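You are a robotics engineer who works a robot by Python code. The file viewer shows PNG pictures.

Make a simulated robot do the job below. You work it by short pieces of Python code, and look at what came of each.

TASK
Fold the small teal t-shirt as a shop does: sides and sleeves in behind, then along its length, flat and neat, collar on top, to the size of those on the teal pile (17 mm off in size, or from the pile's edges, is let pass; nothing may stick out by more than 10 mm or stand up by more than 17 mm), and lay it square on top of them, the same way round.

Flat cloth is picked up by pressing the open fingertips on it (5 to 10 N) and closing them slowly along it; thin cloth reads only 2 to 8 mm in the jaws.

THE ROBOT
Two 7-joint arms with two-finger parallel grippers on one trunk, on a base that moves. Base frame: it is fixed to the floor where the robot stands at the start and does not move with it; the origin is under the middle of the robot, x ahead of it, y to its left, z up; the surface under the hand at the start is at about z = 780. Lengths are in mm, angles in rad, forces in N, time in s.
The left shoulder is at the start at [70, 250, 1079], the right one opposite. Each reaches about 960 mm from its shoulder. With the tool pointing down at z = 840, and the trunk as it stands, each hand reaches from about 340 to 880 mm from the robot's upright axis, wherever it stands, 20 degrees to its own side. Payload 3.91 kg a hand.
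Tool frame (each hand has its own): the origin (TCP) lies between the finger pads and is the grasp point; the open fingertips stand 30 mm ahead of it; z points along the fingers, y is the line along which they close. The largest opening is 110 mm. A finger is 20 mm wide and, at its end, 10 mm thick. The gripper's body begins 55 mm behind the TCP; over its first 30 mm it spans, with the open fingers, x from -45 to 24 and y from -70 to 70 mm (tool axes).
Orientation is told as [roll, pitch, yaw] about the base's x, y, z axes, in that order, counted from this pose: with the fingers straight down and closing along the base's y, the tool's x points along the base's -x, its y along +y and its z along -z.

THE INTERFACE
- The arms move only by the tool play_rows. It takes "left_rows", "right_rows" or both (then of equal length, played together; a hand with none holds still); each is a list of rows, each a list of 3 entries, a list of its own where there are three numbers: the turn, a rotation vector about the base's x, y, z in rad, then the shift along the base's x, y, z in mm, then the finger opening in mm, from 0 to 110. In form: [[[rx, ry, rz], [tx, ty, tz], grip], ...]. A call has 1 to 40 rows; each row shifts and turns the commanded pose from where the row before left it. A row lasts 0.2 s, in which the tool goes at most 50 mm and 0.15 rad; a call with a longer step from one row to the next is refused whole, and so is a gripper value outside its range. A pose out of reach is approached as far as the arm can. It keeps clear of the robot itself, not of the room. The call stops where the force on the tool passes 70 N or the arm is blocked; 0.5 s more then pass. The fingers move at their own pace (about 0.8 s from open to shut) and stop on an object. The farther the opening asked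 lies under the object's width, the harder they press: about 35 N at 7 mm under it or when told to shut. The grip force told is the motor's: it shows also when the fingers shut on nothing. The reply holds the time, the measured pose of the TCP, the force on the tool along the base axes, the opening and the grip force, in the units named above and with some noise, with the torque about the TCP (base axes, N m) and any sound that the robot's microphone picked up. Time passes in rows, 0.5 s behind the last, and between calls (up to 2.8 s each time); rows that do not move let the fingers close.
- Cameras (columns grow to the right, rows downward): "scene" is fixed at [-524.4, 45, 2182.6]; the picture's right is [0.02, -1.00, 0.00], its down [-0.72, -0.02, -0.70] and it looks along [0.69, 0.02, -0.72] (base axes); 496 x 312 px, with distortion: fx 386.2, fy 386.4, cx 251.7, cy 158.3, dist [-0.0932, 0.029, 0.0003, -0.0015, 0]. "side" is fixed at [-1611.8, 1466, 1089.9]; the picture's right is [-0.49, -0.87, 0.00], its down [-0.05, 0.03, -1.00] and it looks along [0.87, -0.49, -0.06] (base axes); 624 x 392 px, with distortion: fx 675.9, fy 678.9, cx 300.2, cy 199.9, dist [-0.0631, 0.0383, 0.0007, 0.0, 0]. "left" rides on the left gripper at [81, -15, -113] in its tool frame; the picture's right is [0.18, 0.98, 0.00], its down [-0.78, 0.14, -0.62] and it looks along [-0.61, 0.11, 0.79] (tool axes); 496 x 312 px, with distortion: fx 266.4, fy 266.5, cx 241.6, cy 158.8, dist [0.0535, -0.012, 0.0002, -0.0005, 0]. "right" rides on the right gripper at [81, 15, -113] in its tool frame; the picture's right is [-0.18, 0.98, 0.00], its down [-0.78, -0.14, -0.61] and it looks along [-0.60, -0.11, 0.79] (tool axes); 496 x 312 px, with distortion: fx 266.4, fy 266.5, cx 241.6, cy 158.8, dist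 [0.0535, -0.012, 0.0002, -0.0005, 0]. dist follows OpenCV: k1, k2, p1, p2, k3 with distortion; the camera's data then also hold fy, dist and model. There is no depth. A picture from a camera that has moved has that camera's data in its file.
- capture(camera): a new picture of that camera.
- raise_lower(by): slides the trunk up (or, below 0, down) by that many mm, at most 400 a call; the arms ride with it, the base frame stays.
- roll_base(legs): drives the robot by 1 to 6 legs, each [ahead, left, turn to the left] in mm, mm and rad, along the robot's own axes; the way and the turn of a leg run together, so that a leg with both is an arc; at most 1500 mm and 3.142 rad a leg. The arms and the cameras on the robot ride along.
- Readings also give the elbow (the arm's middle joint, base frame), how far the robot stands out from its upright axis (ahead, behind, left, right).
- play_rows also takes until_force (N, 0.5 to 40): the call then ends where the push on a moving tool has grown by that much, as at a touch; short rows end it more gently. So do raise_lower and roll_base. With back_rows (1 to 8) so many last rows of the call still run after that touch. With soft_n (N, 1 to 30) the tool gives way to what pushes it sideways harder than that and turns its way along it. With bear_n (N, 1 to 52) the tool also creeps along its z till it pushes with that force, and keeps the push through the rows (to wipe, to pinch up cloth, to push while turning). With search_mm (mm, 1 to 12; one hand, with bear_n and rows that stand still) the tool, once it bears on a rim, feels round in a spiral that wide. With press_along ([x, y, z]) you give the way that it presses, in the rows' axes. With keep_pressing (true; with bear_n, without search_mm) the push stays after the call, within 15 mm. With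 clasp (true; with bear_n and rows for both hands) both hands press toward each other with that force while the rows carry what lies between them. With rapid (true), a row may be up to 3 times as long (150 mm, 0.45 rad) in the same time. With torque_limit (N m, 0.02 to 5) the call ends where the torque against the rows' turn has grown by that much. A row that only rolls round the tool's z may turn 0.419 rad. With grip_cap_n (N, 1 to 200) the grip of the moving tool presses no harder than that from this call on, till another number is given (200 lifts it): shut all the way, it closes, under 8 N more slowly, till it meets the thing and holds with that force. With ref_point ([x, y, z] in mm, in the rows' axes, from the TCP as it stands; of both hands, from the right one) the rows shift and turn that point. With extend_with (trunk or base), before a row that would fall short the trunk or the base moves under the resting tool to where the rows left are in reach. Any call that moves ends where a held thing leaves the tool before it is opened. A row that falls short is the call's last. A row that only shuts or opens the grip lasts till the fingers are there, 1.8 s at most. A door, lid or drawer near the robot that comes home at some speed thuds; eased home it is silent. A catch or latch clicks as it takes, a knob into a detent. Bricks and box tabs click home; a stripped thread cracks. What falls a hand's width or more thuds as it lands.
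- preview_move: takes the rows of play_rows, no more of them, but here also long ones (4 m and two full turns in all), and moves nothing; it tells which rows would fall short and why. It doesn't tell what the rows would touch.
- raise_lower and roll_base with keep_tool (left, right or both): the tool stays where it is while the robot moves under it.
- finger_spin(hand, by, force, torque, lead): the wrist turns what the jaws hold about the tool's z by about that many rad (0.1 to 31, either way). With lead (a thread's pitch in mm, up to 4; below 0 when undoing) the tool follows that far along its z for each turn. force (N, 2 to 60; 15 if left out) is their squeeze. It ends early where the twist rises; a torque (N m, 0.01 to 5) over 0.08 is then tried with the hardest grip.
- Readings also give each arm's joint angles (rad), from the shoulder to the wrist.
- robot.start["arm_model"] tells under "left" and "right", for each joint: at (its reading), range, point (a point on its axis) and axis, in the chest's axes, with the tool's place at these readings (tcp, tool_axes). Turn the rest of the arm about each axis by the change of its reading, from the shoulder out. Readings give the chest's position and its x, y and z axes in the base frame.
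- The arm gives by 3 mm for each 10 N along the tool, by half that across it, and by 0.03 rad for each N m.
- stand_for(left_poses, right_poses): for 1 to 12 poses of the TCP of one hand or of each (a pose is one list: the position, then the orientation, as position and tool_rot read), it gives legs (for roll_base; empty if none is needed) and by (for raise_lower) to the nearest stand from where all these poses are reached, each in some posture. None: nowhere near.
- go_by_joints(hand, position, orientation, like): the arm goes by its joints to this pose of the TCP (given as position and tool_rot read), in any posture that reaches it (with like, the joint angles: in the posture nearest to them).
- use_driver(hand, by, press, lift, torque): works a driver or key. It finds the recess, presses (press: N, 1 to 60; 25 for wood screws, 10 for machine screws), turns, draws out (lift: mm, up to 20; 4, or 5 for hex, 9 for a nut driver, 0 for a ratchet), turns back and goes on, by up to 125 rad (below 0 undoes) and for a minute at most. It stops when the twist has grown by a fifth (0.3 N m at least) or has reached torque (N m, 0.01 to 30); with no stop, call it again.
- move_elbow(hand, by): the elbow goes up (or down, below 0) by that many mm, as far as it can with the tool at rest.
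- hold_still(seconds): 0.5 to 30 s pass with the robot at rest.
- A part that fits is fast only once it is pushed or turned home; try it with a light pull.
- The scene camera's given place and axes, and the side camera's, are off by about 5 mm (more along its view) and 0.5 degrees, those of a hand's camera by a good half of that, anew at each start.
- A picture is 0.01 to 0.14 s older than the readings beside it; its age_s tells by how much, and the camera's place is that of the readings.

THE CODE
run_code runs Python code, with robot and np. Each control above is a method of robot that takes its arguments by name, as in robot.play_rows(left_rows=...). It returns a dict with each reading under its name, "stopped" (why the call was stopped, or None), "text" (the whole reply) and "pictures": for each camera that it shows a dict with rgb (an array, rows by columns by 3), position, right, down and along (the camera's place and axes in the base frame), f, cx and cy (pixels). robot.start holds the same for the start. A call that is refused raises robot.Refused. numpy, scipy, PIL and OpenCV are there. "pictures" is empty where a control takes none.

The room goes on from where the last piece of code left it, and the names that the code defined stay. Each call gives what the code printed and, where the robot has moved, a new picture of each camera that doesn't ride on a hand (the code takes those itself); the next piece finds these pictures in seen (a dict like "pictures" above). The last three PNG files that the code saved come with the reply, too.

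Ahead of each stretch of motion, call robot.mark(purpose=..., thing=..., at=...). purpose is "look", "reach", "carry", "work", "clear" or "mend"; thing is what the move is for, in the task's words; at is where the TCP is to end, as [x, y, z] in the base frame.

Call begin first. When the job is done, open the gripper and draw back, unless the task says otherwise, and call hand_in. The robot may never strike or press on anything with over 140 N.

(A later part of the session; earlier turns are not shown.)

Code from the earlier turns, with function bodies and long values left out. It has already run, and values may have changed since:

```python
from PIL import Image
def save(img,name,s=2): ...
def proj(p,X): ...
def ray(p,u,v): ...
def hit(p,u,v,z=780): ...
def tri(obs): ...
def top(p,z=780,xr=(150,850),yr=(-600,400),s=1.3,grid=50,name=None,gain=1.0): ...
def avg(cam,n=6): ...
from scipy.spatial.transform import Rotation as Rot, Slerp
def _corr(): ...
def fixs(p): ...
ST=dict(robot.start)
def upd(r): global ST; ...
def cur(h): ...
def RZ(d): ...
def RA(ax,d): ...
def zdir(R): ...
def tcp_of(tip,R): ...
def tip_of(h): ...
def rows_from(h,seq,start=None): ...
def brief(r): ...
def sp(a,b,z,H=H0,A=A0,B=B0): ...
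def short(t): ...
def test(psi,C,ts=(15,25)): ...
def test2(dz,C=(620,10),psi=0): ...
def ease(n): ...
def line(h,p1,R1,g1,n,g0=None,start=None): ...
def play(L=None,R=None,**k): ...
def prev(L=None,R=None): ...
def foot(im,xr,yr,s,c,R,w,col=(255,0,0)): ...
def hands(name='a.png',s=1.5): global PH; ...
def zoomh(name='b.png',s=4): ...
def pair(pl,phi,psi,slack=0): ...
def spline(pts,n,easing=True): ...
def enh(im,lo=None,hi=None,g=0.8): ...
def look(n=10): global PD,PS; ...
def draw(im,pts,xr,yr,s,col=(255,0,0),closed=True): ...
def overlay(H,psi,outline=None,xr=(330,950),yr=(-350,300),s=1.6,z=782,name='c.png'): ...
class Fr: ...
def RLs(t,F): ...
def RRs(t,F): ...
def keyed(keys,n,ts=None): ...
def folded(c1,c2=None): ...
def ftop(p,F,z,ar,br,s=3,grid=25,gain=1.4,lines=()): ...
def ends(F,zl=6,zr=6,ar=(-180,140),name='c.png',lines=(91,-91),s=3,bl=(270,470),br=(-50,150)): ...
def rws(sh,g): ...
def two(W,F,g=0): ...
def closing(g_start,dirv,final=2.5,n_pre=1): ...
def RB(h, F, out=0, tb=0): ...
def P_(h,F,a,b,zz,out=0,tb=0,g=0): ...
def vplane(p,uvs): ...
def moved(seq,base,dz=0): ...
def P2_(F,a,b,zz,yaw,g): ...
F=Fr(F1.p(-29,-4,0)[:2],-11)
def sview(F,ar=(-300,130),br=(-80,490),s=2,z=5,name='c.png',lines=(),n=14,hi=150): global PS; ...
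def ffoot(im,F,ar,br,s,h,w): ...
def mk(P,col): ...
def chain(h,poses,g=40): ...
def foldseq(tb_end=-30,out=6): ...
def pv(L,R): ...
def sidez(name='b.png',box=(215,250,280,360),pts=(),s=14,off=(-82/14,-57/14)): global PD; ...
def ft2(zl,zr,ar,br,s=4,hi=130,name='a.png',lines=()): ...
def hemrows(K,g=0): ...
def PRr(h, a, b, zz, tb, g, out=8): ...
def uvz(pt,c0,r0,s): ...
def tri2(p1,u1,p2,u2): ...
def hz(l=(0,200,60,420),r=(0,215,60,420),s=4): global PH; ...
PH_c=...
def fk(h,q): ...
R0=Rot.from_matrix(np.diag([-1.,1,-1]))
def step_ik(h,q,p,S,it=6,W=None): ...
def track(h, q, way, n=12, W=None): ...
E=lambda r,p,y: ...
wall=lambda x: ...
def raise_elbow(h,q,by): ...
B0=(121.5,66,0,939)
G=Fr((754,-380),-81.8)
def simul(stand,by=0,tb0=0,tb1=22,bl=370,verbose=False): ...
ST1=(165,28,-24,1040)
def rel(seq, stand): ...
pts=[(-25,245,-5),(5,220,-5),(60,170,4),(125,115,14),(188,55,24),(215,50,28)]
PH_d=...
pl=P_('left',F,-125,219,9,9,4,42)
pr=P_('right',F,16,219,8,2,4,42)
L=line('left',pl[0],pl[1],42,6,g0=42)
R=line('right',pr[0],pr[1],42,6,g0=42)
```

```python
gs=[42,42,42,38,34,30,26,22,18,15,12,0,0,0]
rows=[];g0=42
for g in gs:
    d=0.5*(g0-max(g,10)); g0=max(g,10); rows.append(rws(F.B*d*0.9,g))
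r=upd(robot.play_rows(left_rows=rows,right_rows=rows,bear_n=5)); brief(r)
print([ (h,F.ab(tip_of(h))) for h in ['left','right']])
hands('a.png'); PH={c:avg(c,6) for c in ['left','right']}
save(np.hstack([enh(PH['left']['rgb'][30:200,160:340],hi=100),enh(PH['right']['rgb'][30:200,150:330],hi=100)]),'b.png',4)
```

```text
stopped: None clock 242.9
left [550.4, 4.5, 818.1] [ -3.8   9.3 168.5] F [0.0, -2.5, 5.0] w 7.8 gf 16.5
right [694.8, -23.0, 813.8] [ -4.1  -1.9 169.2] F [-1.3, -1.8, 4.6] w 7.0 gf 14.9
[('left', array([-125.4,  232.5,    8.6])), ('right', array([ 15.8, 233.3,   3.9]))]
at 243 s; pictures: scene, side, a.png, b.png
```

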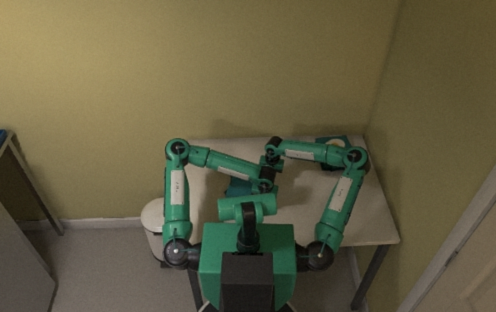

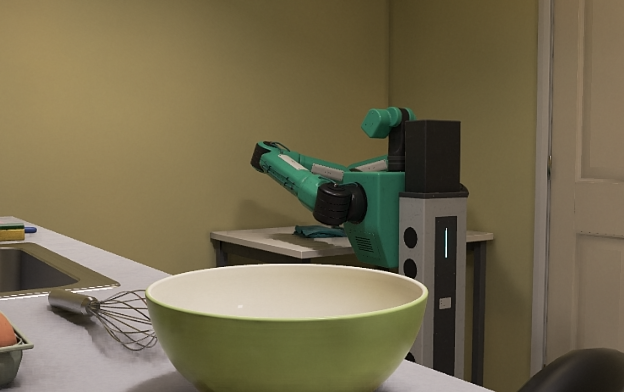

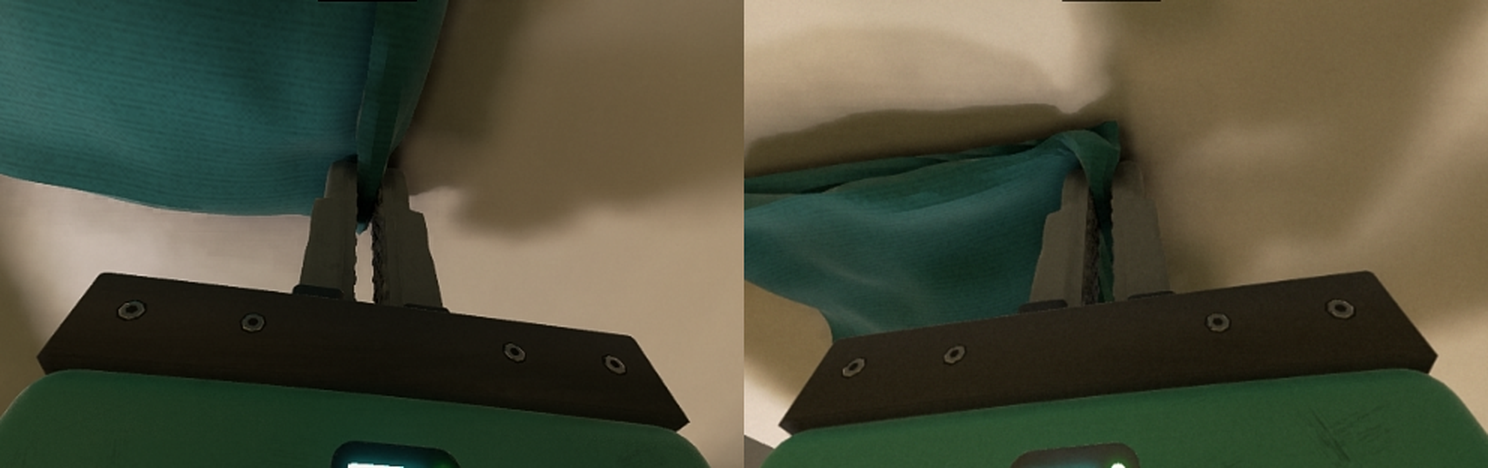

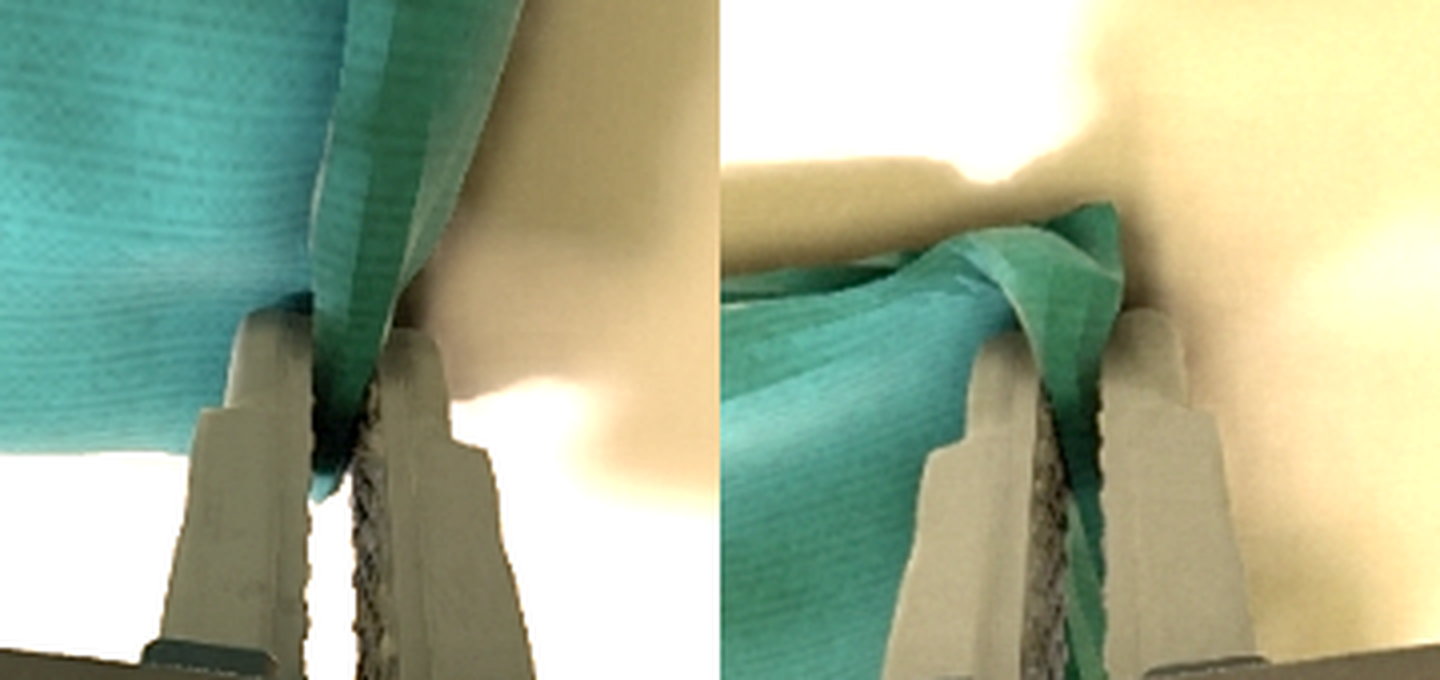

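```python
robot.mark(purpose='carry',thing='folded small teal t-shirt',at=P_('left',G,-70,188,55,13,22,0)[0].round().tolist())
KL=keyed([[-125.4,232.5,8.6,9,4],[-125.4,243,30,9.5,3],[-125.6,295,88,11,1],[-126,358,150,12,0]],10,[0,.2,.58,1])
KR=keyed([[15.8,233.3,3.9,2,4],[15.8,243,26,1.5,3],[15.9,295,85,0,1],[16,358,147,-1.5,0]],10,[0,.2,.58,1])
L=[P_('left',F,*k,0) for k in KL]; R=[P_('right',F,*k,0) for k in KR]
if prev(L,R):
    r=play(L,R)
    if not r['stopped'] and ST['left_width']>3 and ST['right_width']>3:
        r=upd(robot.raise_lower(by=100)); brief(r)
    hands('a.png'); look()
    print(ST['right_elbow'],ST['chest position'],ST['right_joint angles'],ST['left_joint angles'])
```

```text
every row is in reach
stopped: None clock 246.1
left [573.2, 130.5, 957.6] [-1.000e-01  1.190e+01  1.688e+02] F [0.7, -0.2, -0.6] w 7.4 gf 15.0
right [718.0, 102.2, 954.8] [  0.2   1.4 168.9] F [-0.5, 0.1, -0.1] w 7.0 gf 14.2
stopped: None clock 248.1
left [573.6, 131.6, 1056.9] [-1.000e-01  1.180e+01  1.688e+02] F [0.2, 0.0, -0.6] w 7.4 gf 14.9
right [718.7, 102.8, 1053.2] [  0.2   1.4 168.9] F [-0.2, 0.4, -0.1] w 7.0 gf 13.5
[525.9, -218.8, 1260.0] [127.3, 65.5, 1039.1] [2.171, 0.136, -1.897, 1.354, -0.969, 1.496, 1.297] [2.114, 0.543, -1.566, 2.053, -1.23, 1.557, 1.319]
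at 249 s; pictures: scene, side, a.png, b.png
```

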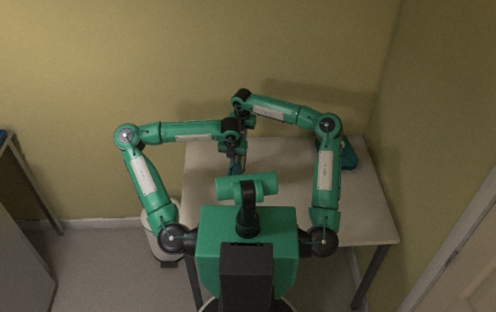

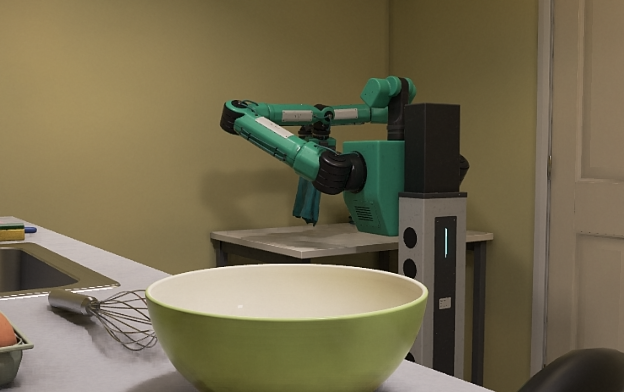

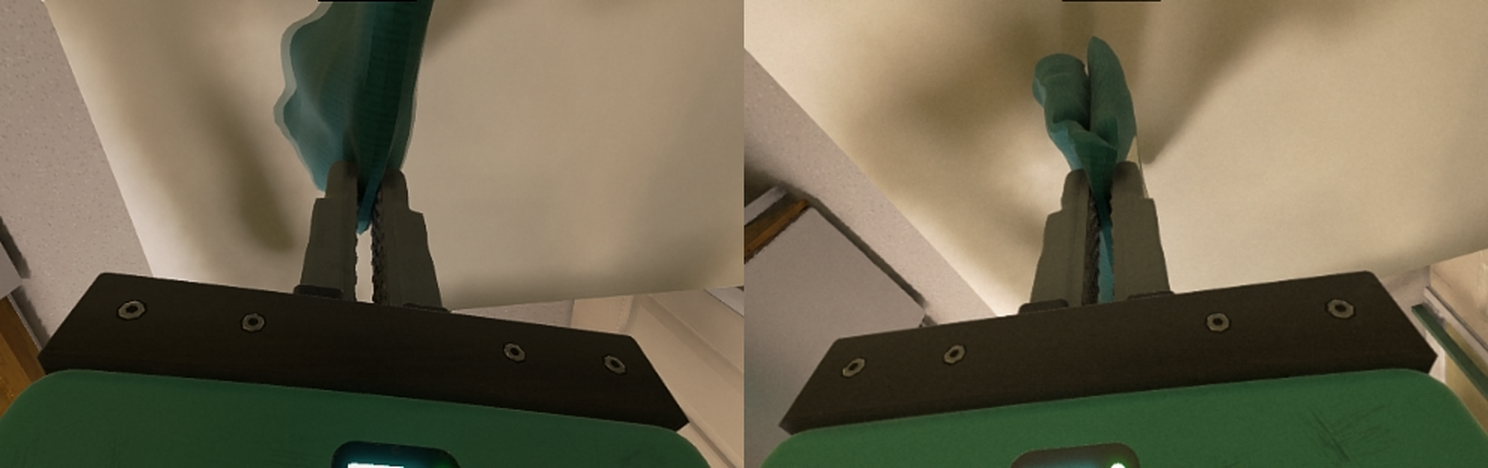

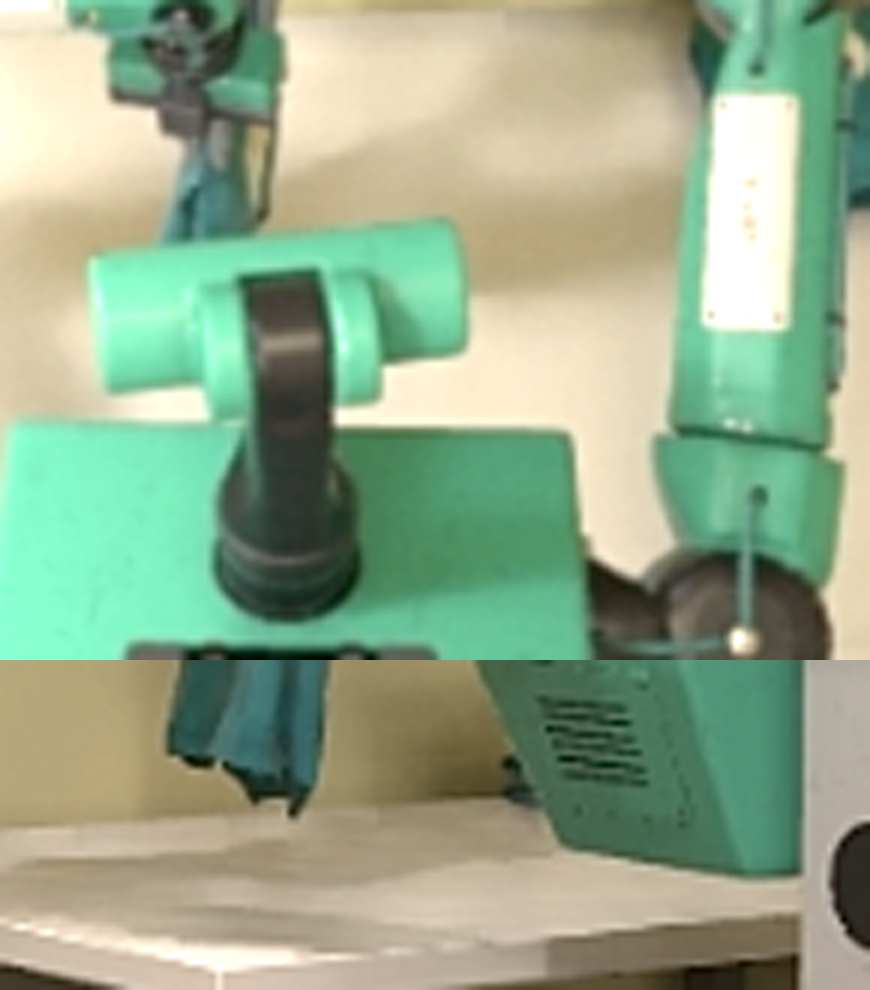

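```python
PD=avg('side',16)
off=np.array([-82/14,-57/14])
save(enh(PD['rgb'][150:245,270:350],hi=170),'c.png',10)
for nm,a in (('tipL',-125),('tipR',16)):
    print(nm,proj(PD,F.p(a,358,247))+off)
for zz_ in (30,40,50,60,70): print(zz_,(proj(PD,F.p(-103,345,zz_))+off).round(1),(proj(PD,F.p(2,345,zz_))+off).round(1))
r=upd(robot.roll_base(legs=[[48,-36,np.deg2rad(-24.3)]])); brief(r)
print(ST['robot x, y, heading'],ST['right_elbow'],ST['chest position'],ST['stands out'])
```

```text
tipL [316.56387309 171.63915614]
tipR [304.25596817 170.81299028]
30 [317.6 228.1] [308.4 225.4]
40 [317.6 225.5] [308.4 222.9]
50 [317.6 222.9] [308.4 220.4]
60 [317.6 220.3] [308.4 217.9]
70 [317.7 217.7] [308.4 215.4]
stopped: None clock 251.0
left [601.8, -101.9, 1057.4] [-1.000e-01  1.180e+01  1.452e+02] F [0.2, -0.2, -0.3] w 7.4 gf 14.3
right [723.0, -186.1, 1054.0] [  0.2   1.5 145.2] F [-0.2, 0.3, 0.0] w 6.7 gf 14.1
[159.8, 20.3, -0.41] [418.0, -402.9, 1260.2] [166.9, 17.2, 1039.0] [700.0, 290.0, 500.0, 360.0]
at 251 s; pictures: scene, side, c.png
```

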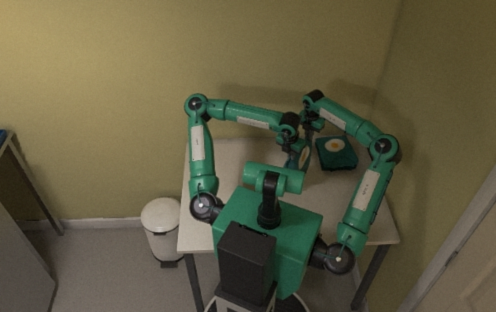

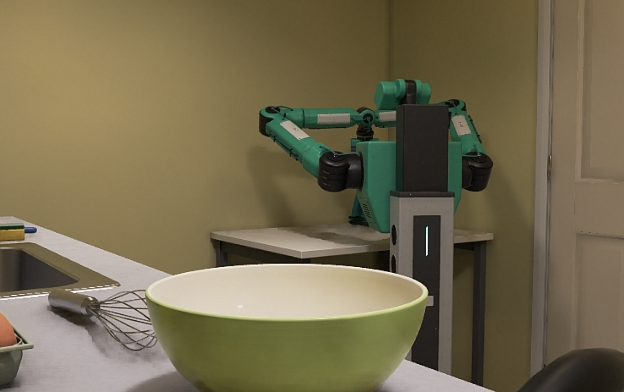

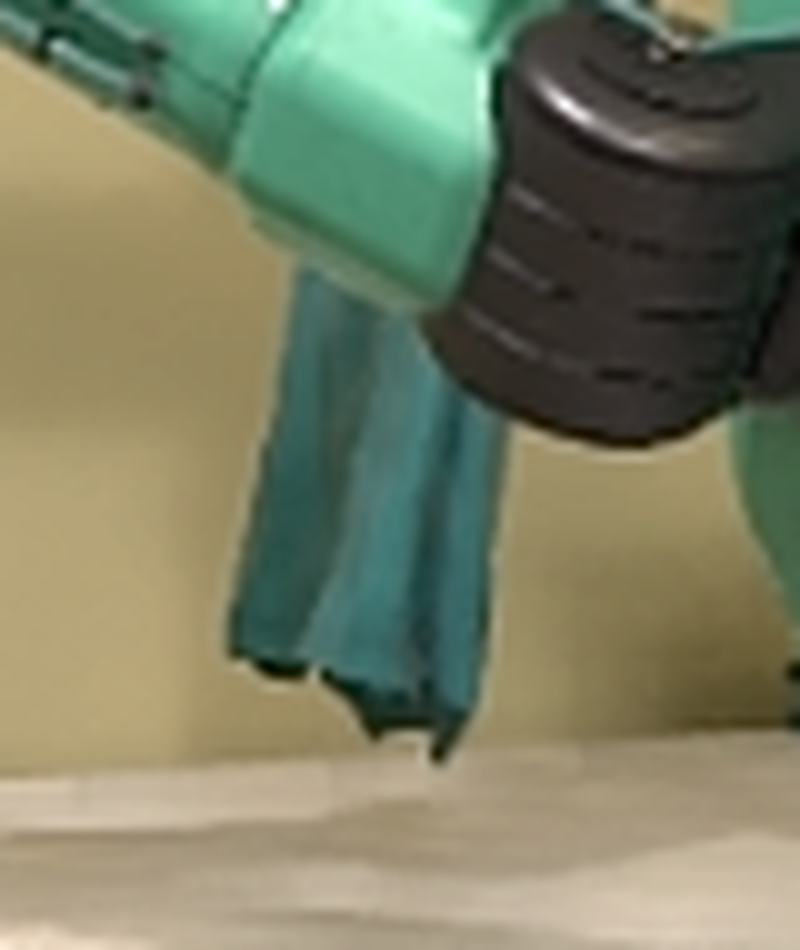

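```python
PS=avg('scene',24); q=fixs(PS); q['rgb']=enh(PS['rgb'],hi=110)
Image.fromarray(ftop(q,G,35,(-130,130),(-50,270),3.5,gain=1,lines=(90,-90))).save('a.png')
def stand_now():
    bx,by,hd=ST['robot x, y, heading']; return (bx,by,np.rad2deg(hd),ST['chest position'][2])
def elbows(h,seq):
    o,q=track(h,np.array(ST[h+'_joint angles']),[(p,S,stand_now()) for p,S,g in seq],3)
    return o
def wallcheck(R):
    o=elbows('right',R); 
    cam=[p+(S*R0).apply([81,15,-113]) for p,S,g in R]
    print('elbow clear',min(int(x[2][1]-88-wall(x[2][0])) for x in o),'cam clear',min(int(c[1]-20-wall(c[0])) for c in cam),'err',max(x[1] for x in o),'last elbow',o[-1][2])
aL,aR=-72,69.3
def gpair(b,zz_,tb,g=0,oL=14,oR=-4,da=0): return P_('left',G,aL+da,b,zz_+1.5,oL,tb,g),P_('right',G,aR+da,b,zz_-1.5,oR,tb,g)
def rigid(l1,r1,n):
    # both hands on one rigid path (centre on a line, turn about it)
    (pl0,Sl0),(pr0,Sr0)=cur('left'),cur('right'); tl0,tr0=tip_of('left'),tip_of('right')
    tl1=l1[0]+30*zdir(l1[1]); tr1=r1[0]+30*zdir(r1[1])
    c0,c1=(tl0+tr0)/2,(tl1+tr1)/2; d0,d1=tr0-tl0,tr1-tl1
    a0,a1=np.arctan2(d0[1],d0[0]),np.arctan2(d1[1],d1[0]); w0,w1=np.hypot(*d0[:2]),np.hypot(*d1[:2])
    L=[];R=[]
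    for s in ease(n):
        an=a0+(a1-a0)*s; w=w0+(w1-w0)*s; d=np.array([w*np.cos(an),w*np.sin(an),d0[2]+(d1[2]-d0[2])*s]); c=c0+(c1-c0)*s
        Sl=Rot.from_rotvec((l1[1]*Sl0.inv()).as_rotvec()*s)*Sl0; Sr=Rot.from_rotvec((r1[1]*Sr0.inv()).as_rotvec()*s)*Sr0
        L.append((tcp_of(c-d/2,Sl),Sl,l1[2])); R.append((tcp_of(c+d/2,Sr),Sr,r1[2]))
    return L,R
l1,r1=gpair(-40,262,-6)
L,R=rigid(l1,r1,18); wallcheck(R); prev(L,R)
print([np.round(G.ab((l[0]+r_[0])/2)) for l,r_ in zip(L,R)][::3])
```

```text
elbow clear 43 cam clear 35 err 0.0 last elbow [ 373. -473. 1248.]
every row is in reach
[array([-239.,  -56.,  276.]), array([-206.,  -54.,  278.]), array([-161.,  -50.,  281.]), array([-110.,  -46.,  285.]), array([-61., -42., 288.]), array([-23., -38., 290.])]
at 254 s; pictures: scene, side, a.png
```

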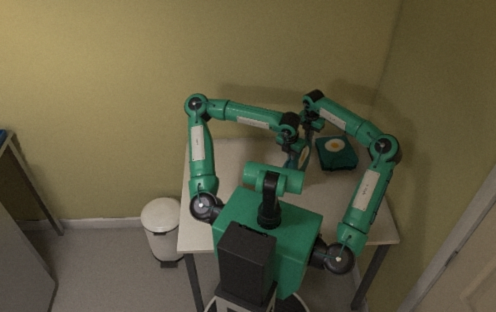

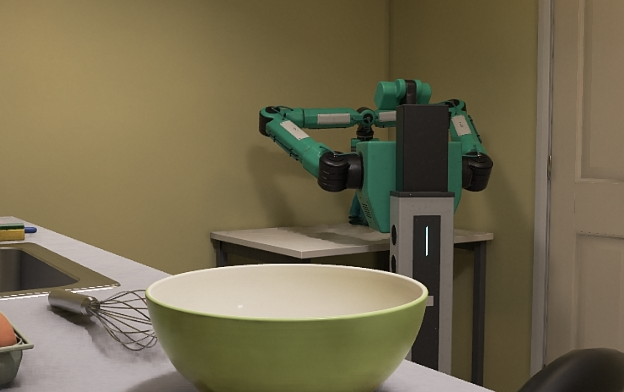

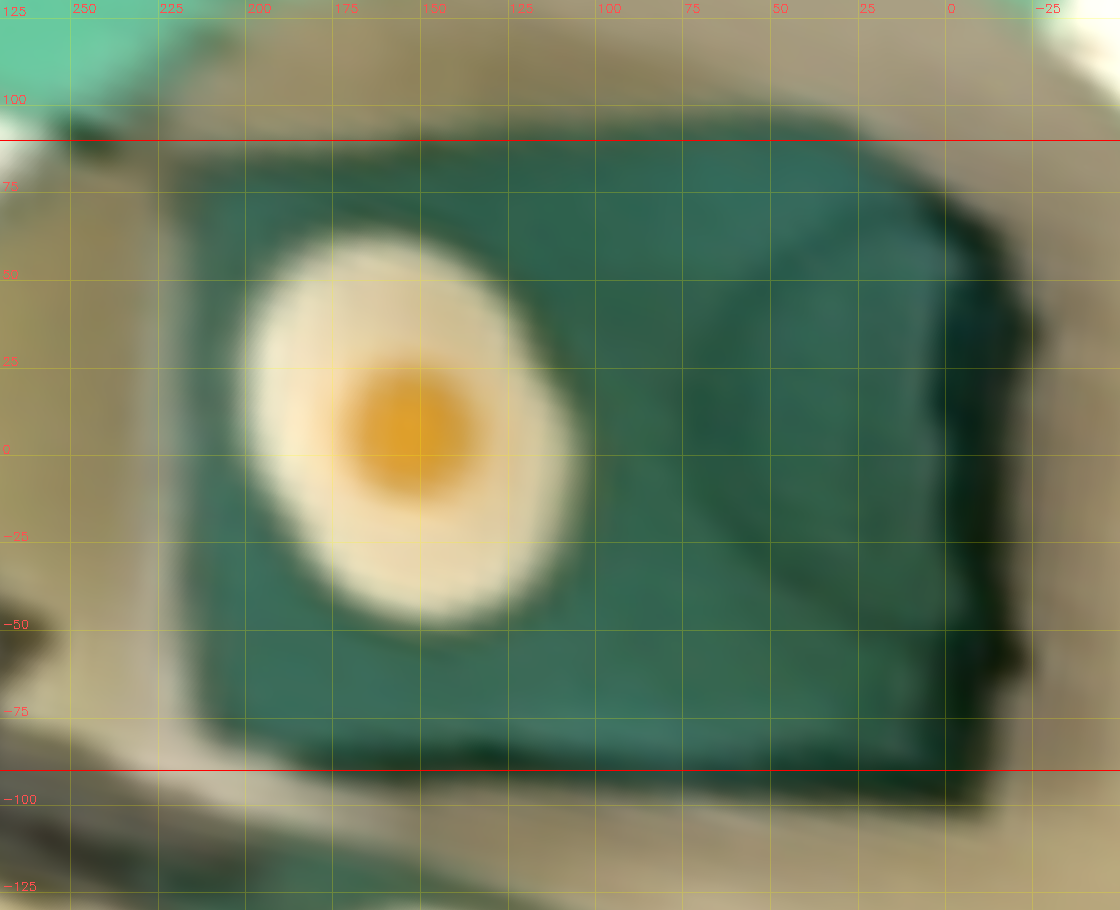

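```python
ss=ease(18)
L=[(p+[0,0,12*np.sin(np.pi*s**0.6)],S,g) for (p,S,g),s in zip(L,ss)]; R=[(p+[0,0,12*np.sin(np.pi*s**0.6)],S,g) for (p,S,g),s in zip(R,ss)]
r=play(L,R)
print(ST['right_elbow'],ST['chest position'],ST['stands out'])
hands('a.png'); PH={c:avg(c,6) for c in ['left','right']}; PH_e=PH
def gt2(zl,zr,ar=(-130,130),br=(-90,260),s=2.1,hi=130,name='b.png',lines=(90,-90)):
    ims=[]
    for h,zz_ in (('left',zl),('right',zr)):
        q=dict(PH[h]); q['rgb']=enh(q['rgb'],hi=hi); ims.append(ftop(q,G,zz_,ar,br,s,gain=1,lines=lines))
    Image.fromarray(np.hstack(ims)).save(name)
gt2(35,35)
PS=avg('scene',12); save(enh(PS['rgb'][85:200,270:410],hi=130),'c.png',8)
```

```text
stopped: None clock 258.9
left [706.0, -307.1, 1073.3] [ 6.1 14.1 99.8] F [-0.4, -0.8, -0.6] w 7.0 gf 13.7
right [726.3, -452.3, 1070.0] [ 5.9  3.9 98.8] F [0.2, 1.0, 0.2] w 6.7 gf 13.2
[371.2, -478.0, 1248.1] [166.9, 16.0, 1039.0] [770.0, 290.0, 360.0, 460.0]
at 260 s; pictures: scene, side, a.png, b.png, c.png
```

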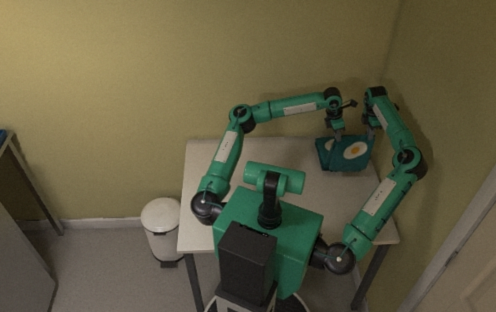

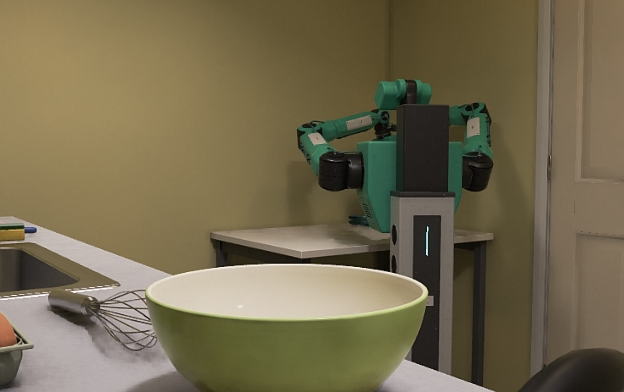

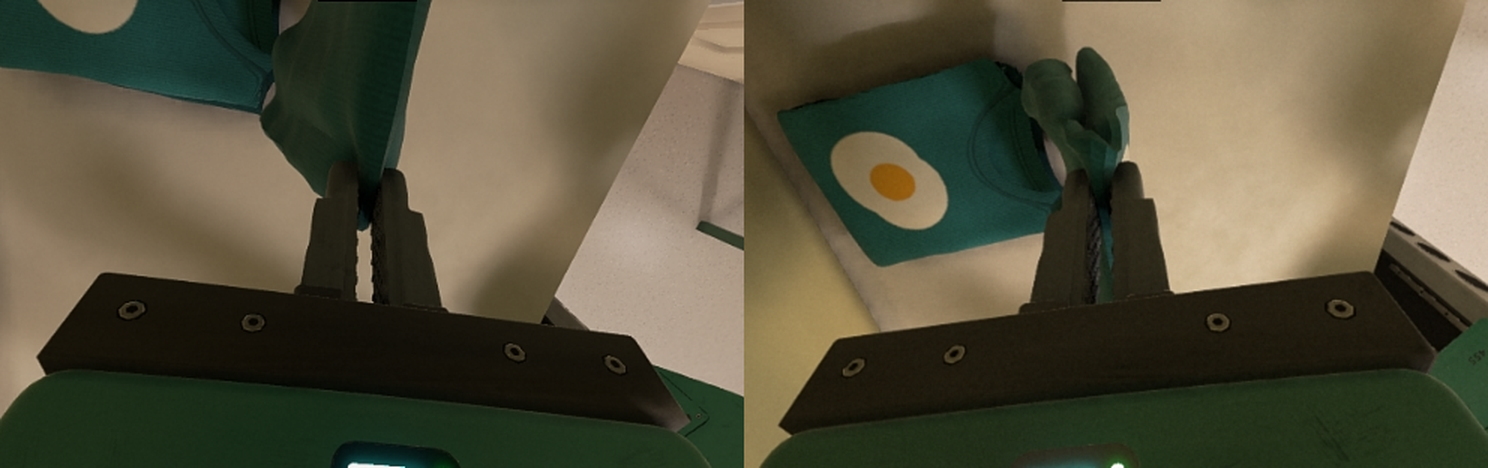

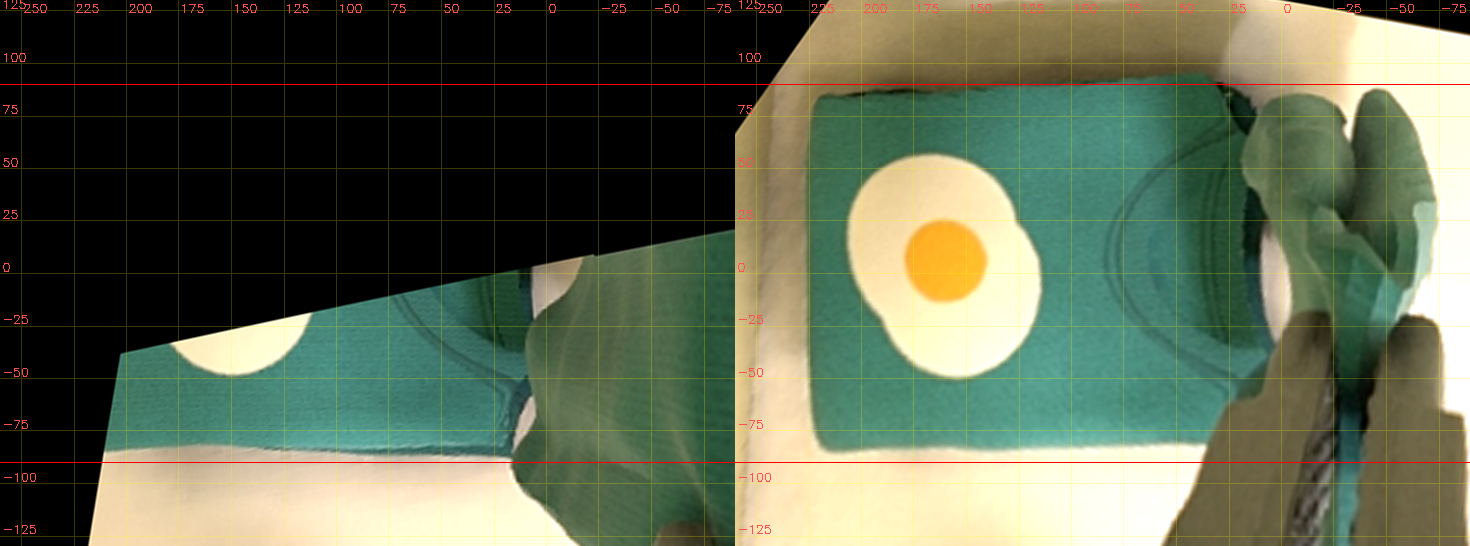

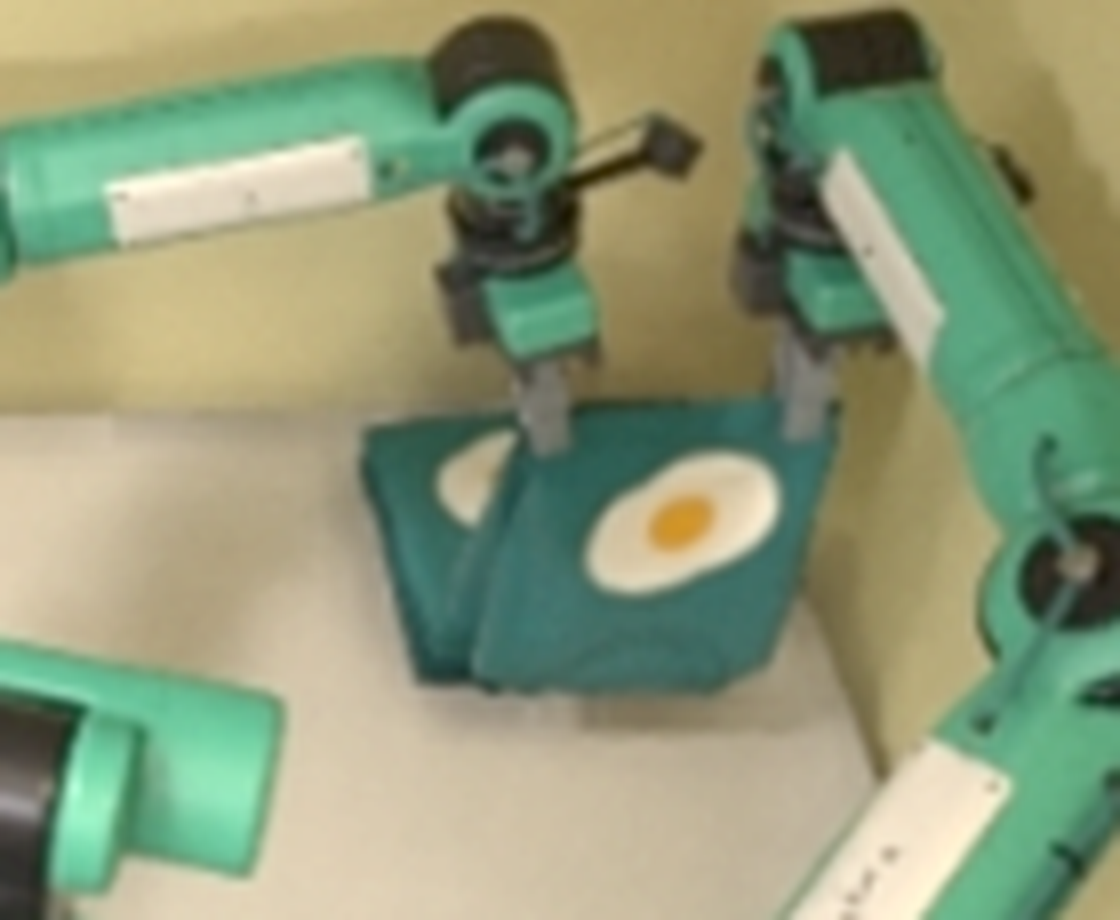

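```python
K=keyed([[-40,262,-6,0],[-44,226,-6,1],[-32,213,-5,2],[8,211,-3,2],[55,202,0,2],[98,181,5,2],[143,143,10,2],[172,110,15,2]],26,[0,.14,.23,.38,.53,.68,.86,1])
LR=[gpair(k[0],k[1],k[2],0,da=k[3]) for k in K]; L=[x[0] for x in LR]; R=[x[1] for x in LR]
wallcheck(R)
if prev(L,R):
    r=play(L,R); print(ST['right_elbow'],ST['chest position'])
    hands('a.png'); PH={c:avg(c,6) for c in ['left','right']}; PH_f=PH
    gt2(45,45,br=(-60,270),s=2.3)
    PS=avg('scene',12); save(enh(PS['rgb'][100:190,285:395],hi=130),'c.png',10)
```

```text
elbow clear 29 cam clear 33 err 0.0 last elbow [ 512. -335. 1075.]
every row is in reach
stopped: None clock 265.2
left [906.1, -279.8, 919.2] [-15.1  13.4  94.4] F [-0.2, -1.5, -0.1] w 7.0 gf 13.9
right [929.6, -424.4, 918.4] [-15.    3.9  97. ] F [0.2, 1.5, 0.2] w 6.7 gf 13.2
[511.0, -344.9, 1082.0] [167.9, 16.0, 1038.9]
at 266 s; pictures: scene, side, a.png, b.png, c.png
```

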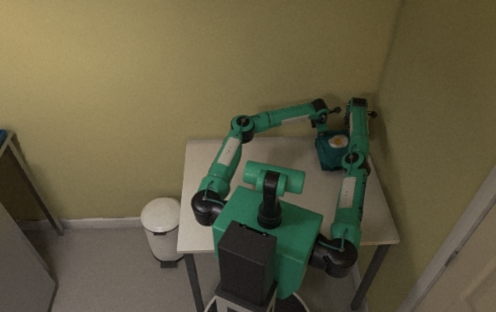

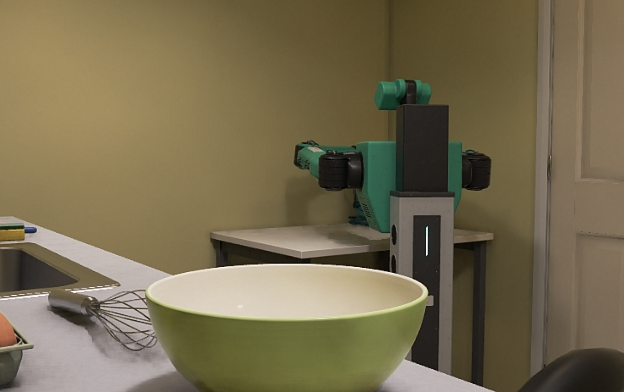

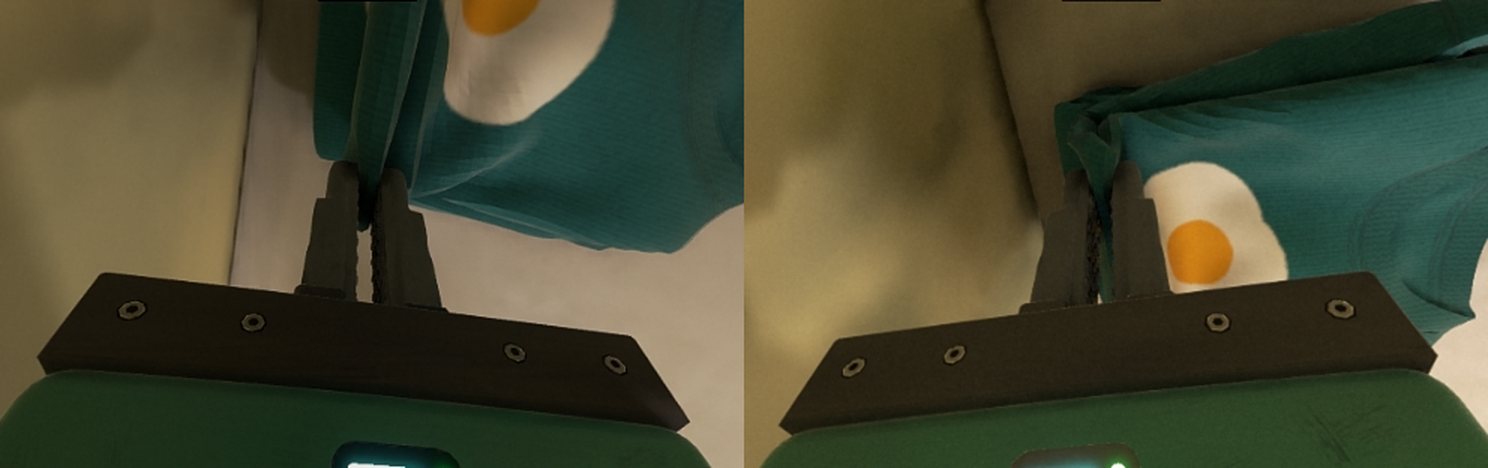

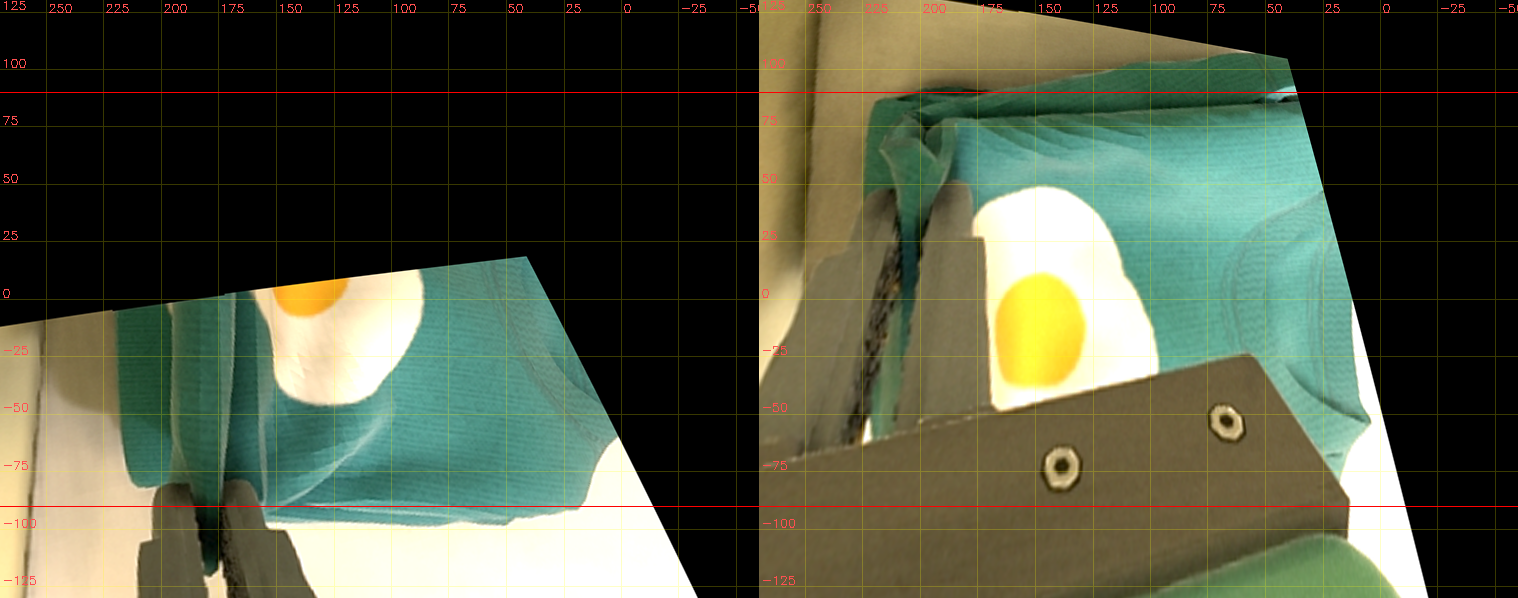

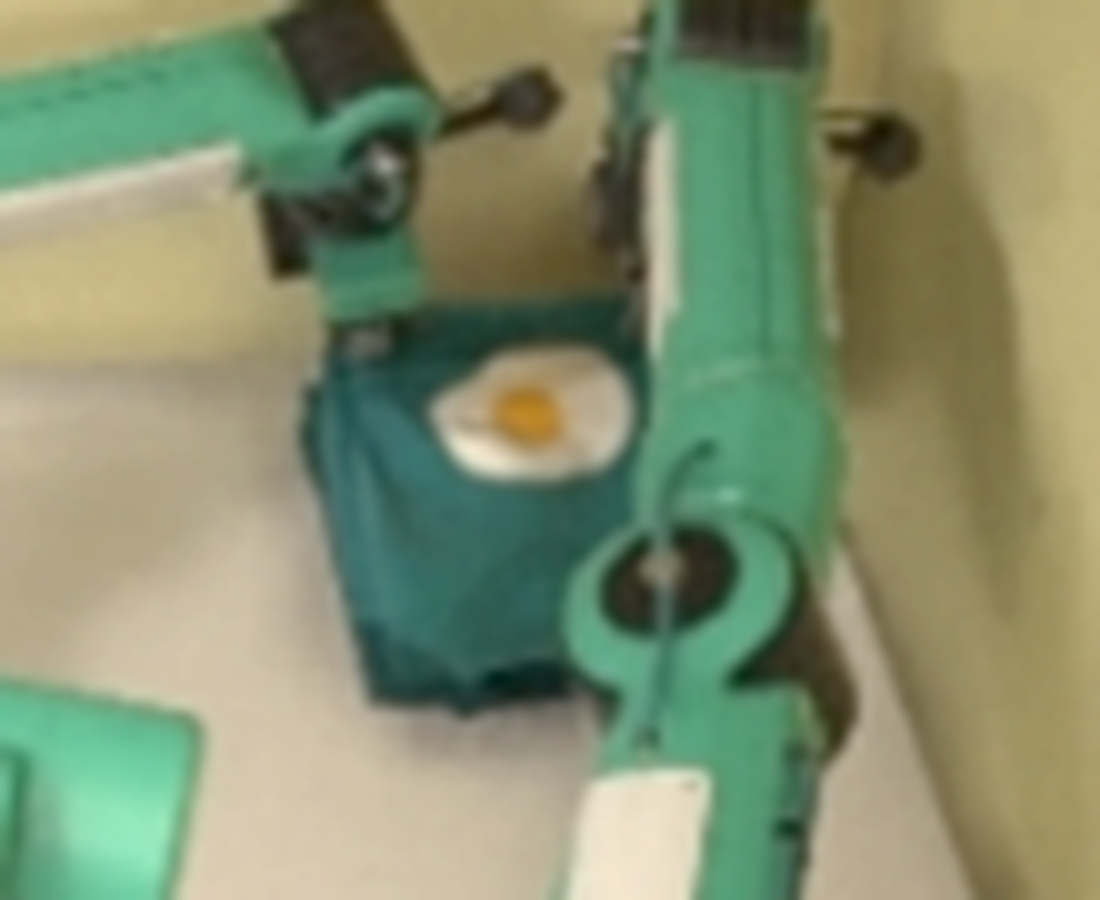

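```python
PH={c:avg(c,10) for c in ['left','right']}; PH_f=PH
save(enh(PH['right']['rgb'][0:130,190:496],hi=85),'a.png',4.8)
save(enh(PH['left']['rgb'][40:200,190:496],hi=110),'b.png',4.8)
print(G.ab(PH['right']['position']),G.ab(PH['left']['position']))
```

```text
[141.9 122.5 248.2] [-27.  145.4 266.9]
at 266 s; pictures: a.png, b.png
```

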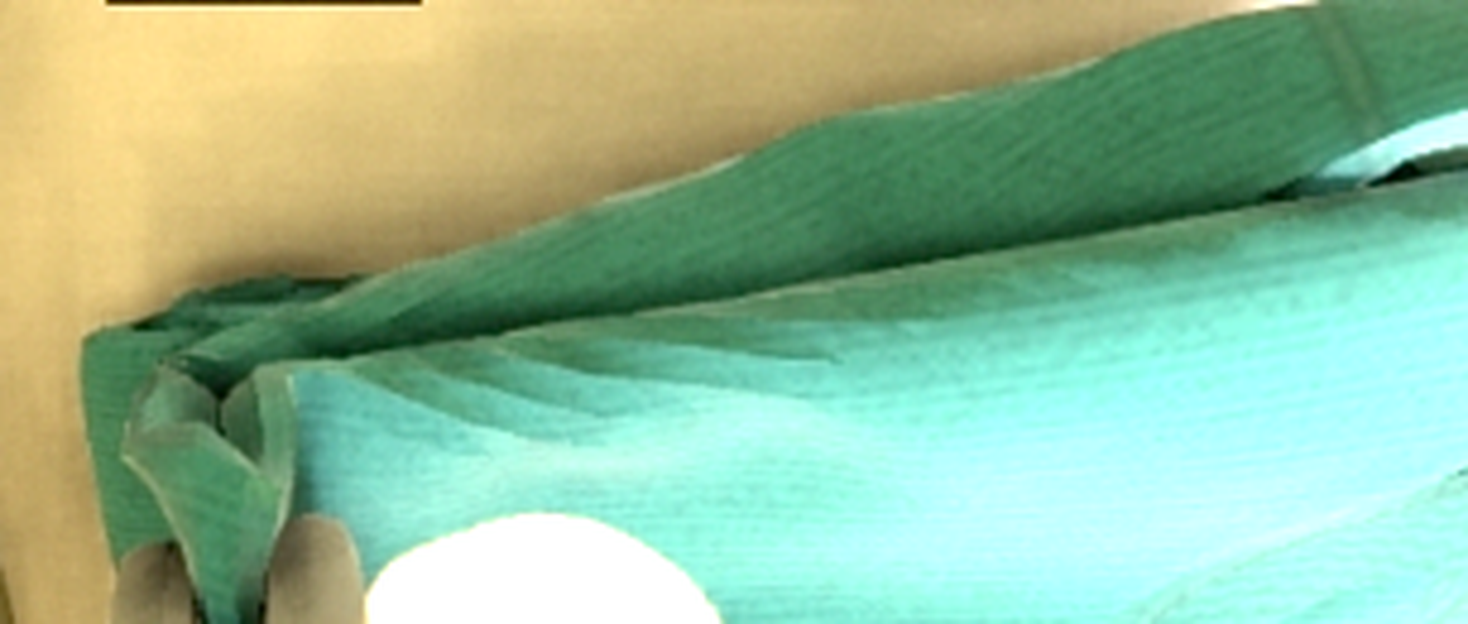

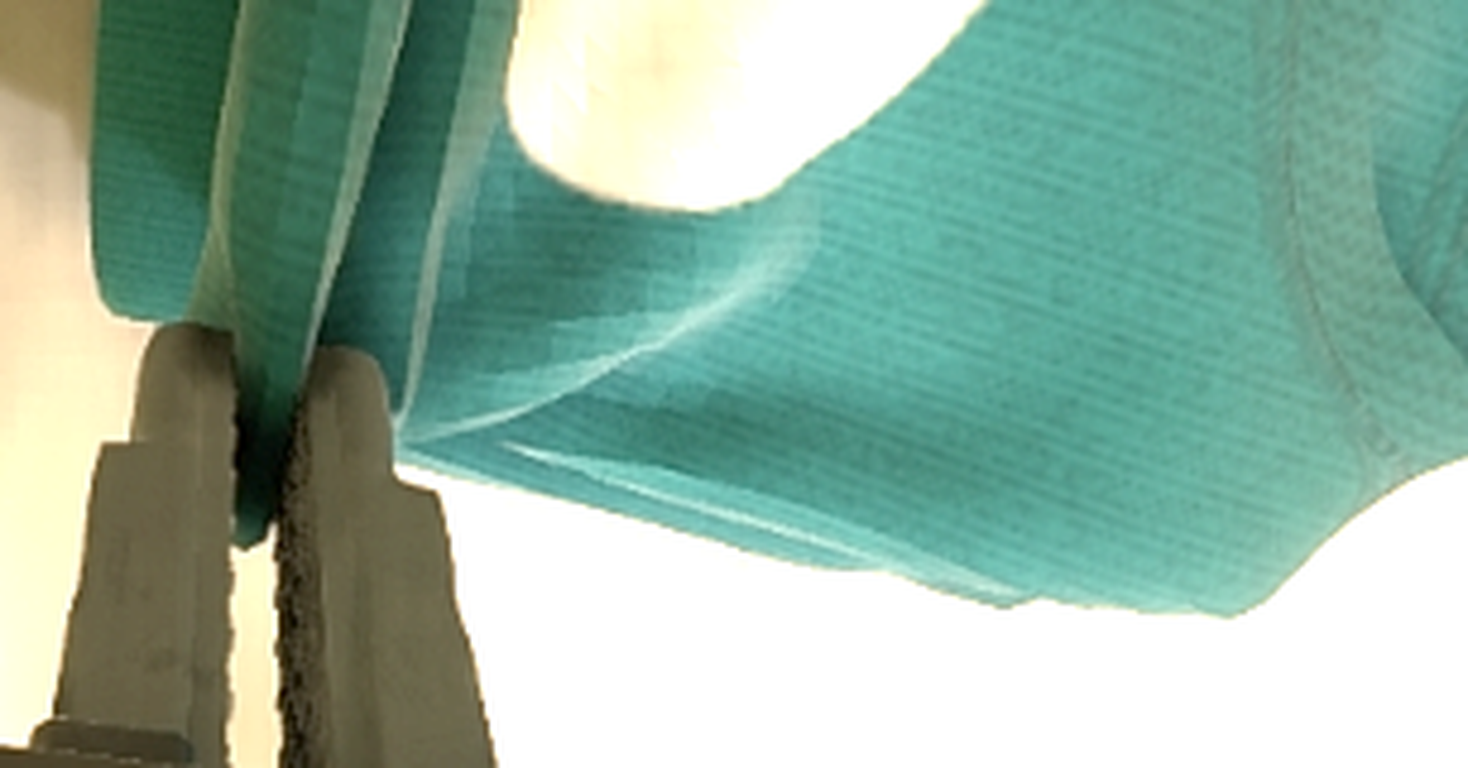

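```python
def hG(p,pt,c0,r0,s,zz_): return G.ab(hit(p,*uvz(pt,c0,r0,s),780+zz_))
for nm,pt in [('stitch out',(1312,8)),('stitch in',(1378,125)),('edge1',(1100,62)),('edge2',(830,118)),('edge3',(560,215)),('collar half edge',(1260,200)),('che2',(700,305)),('pile corner',(85,340))]:
    print('R',nm,[hG(PH['right'],pt,190,0,4.8,zz_)[:2] for zz_ in (35,45,60)])
for nm,pt in [('corner',(1008,607)),('bump',(850,570)),('shoulder',(1232,617)),('tip',(1467,462)),('pile',(105,305))]:
    print('L',nm,[hG(PH['left'],pt,190,40,4.8,zz_)[:2] for zz_ in (35,45,60)])
PS=avg('scene',30); q=fixs(PS); q['rgb']=enh(PS['rgb'],hi=90)
Image.fromarray(ftop(q,G,45,(-130,130),(-50,270),3.5,gain=1,lines=(90,-90))).save('a.png')
sidez('b.png',box=(195,240,335,385),s=20)
```

```text
R stitch out [array([104.8,  51.7]), array([106.5,  55. ]), array([109.1,  60. ])]
R stitch in [array([90.2, 41.6]), array([92.6, 45.4]), array([96.2, 51.1])]
R edge1 [array([102.6,  73.1]), array([104.5,  75.4]), array([107.2,  78.9])]
R edge2 [array([101.1, 104.4]), array([103.1, 105.3]), array([105.9, 106.5])]
R edge3 [array([ 93.5, 141. ]), array([ 95.8, 140.2]), array([ 99.2, 138.9])]
R collar half edge [array([82.9, 52. ]), array([85.6, 55.3]), array([89.8, 60.3])]
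R che2 [array([ 77.7, 120.8]), array([ 80.8, 120.8]), array([ 85.3, 121. ])]
R pile corner [array([ 83.1, 223.9]), array([ 85.8, 219.2]), array([ 90. , 212.1])]
L corner [array([-100.9,   45.7]), array([-97.7,  50. ]), array([-92.9,  56.5])]
L bump [array([-100.7,   72.2]), array([-97.5,  75.4]), array([-92.7,  80.1])]
L shoulder [array([-93.9,  13.3]), array([-91.,  19.]), array([-86.7,  27.5])]
L tip [array([-61.7,  -5.4]), array([-60.2,   1.1]), array([-58. ,  10.9])]
L pile [array([-82.8, 214.8]), array([-80.4, 211.9]), array([-76.7, 207.4])]
at 266 s; pictures: a.png, b.png
```

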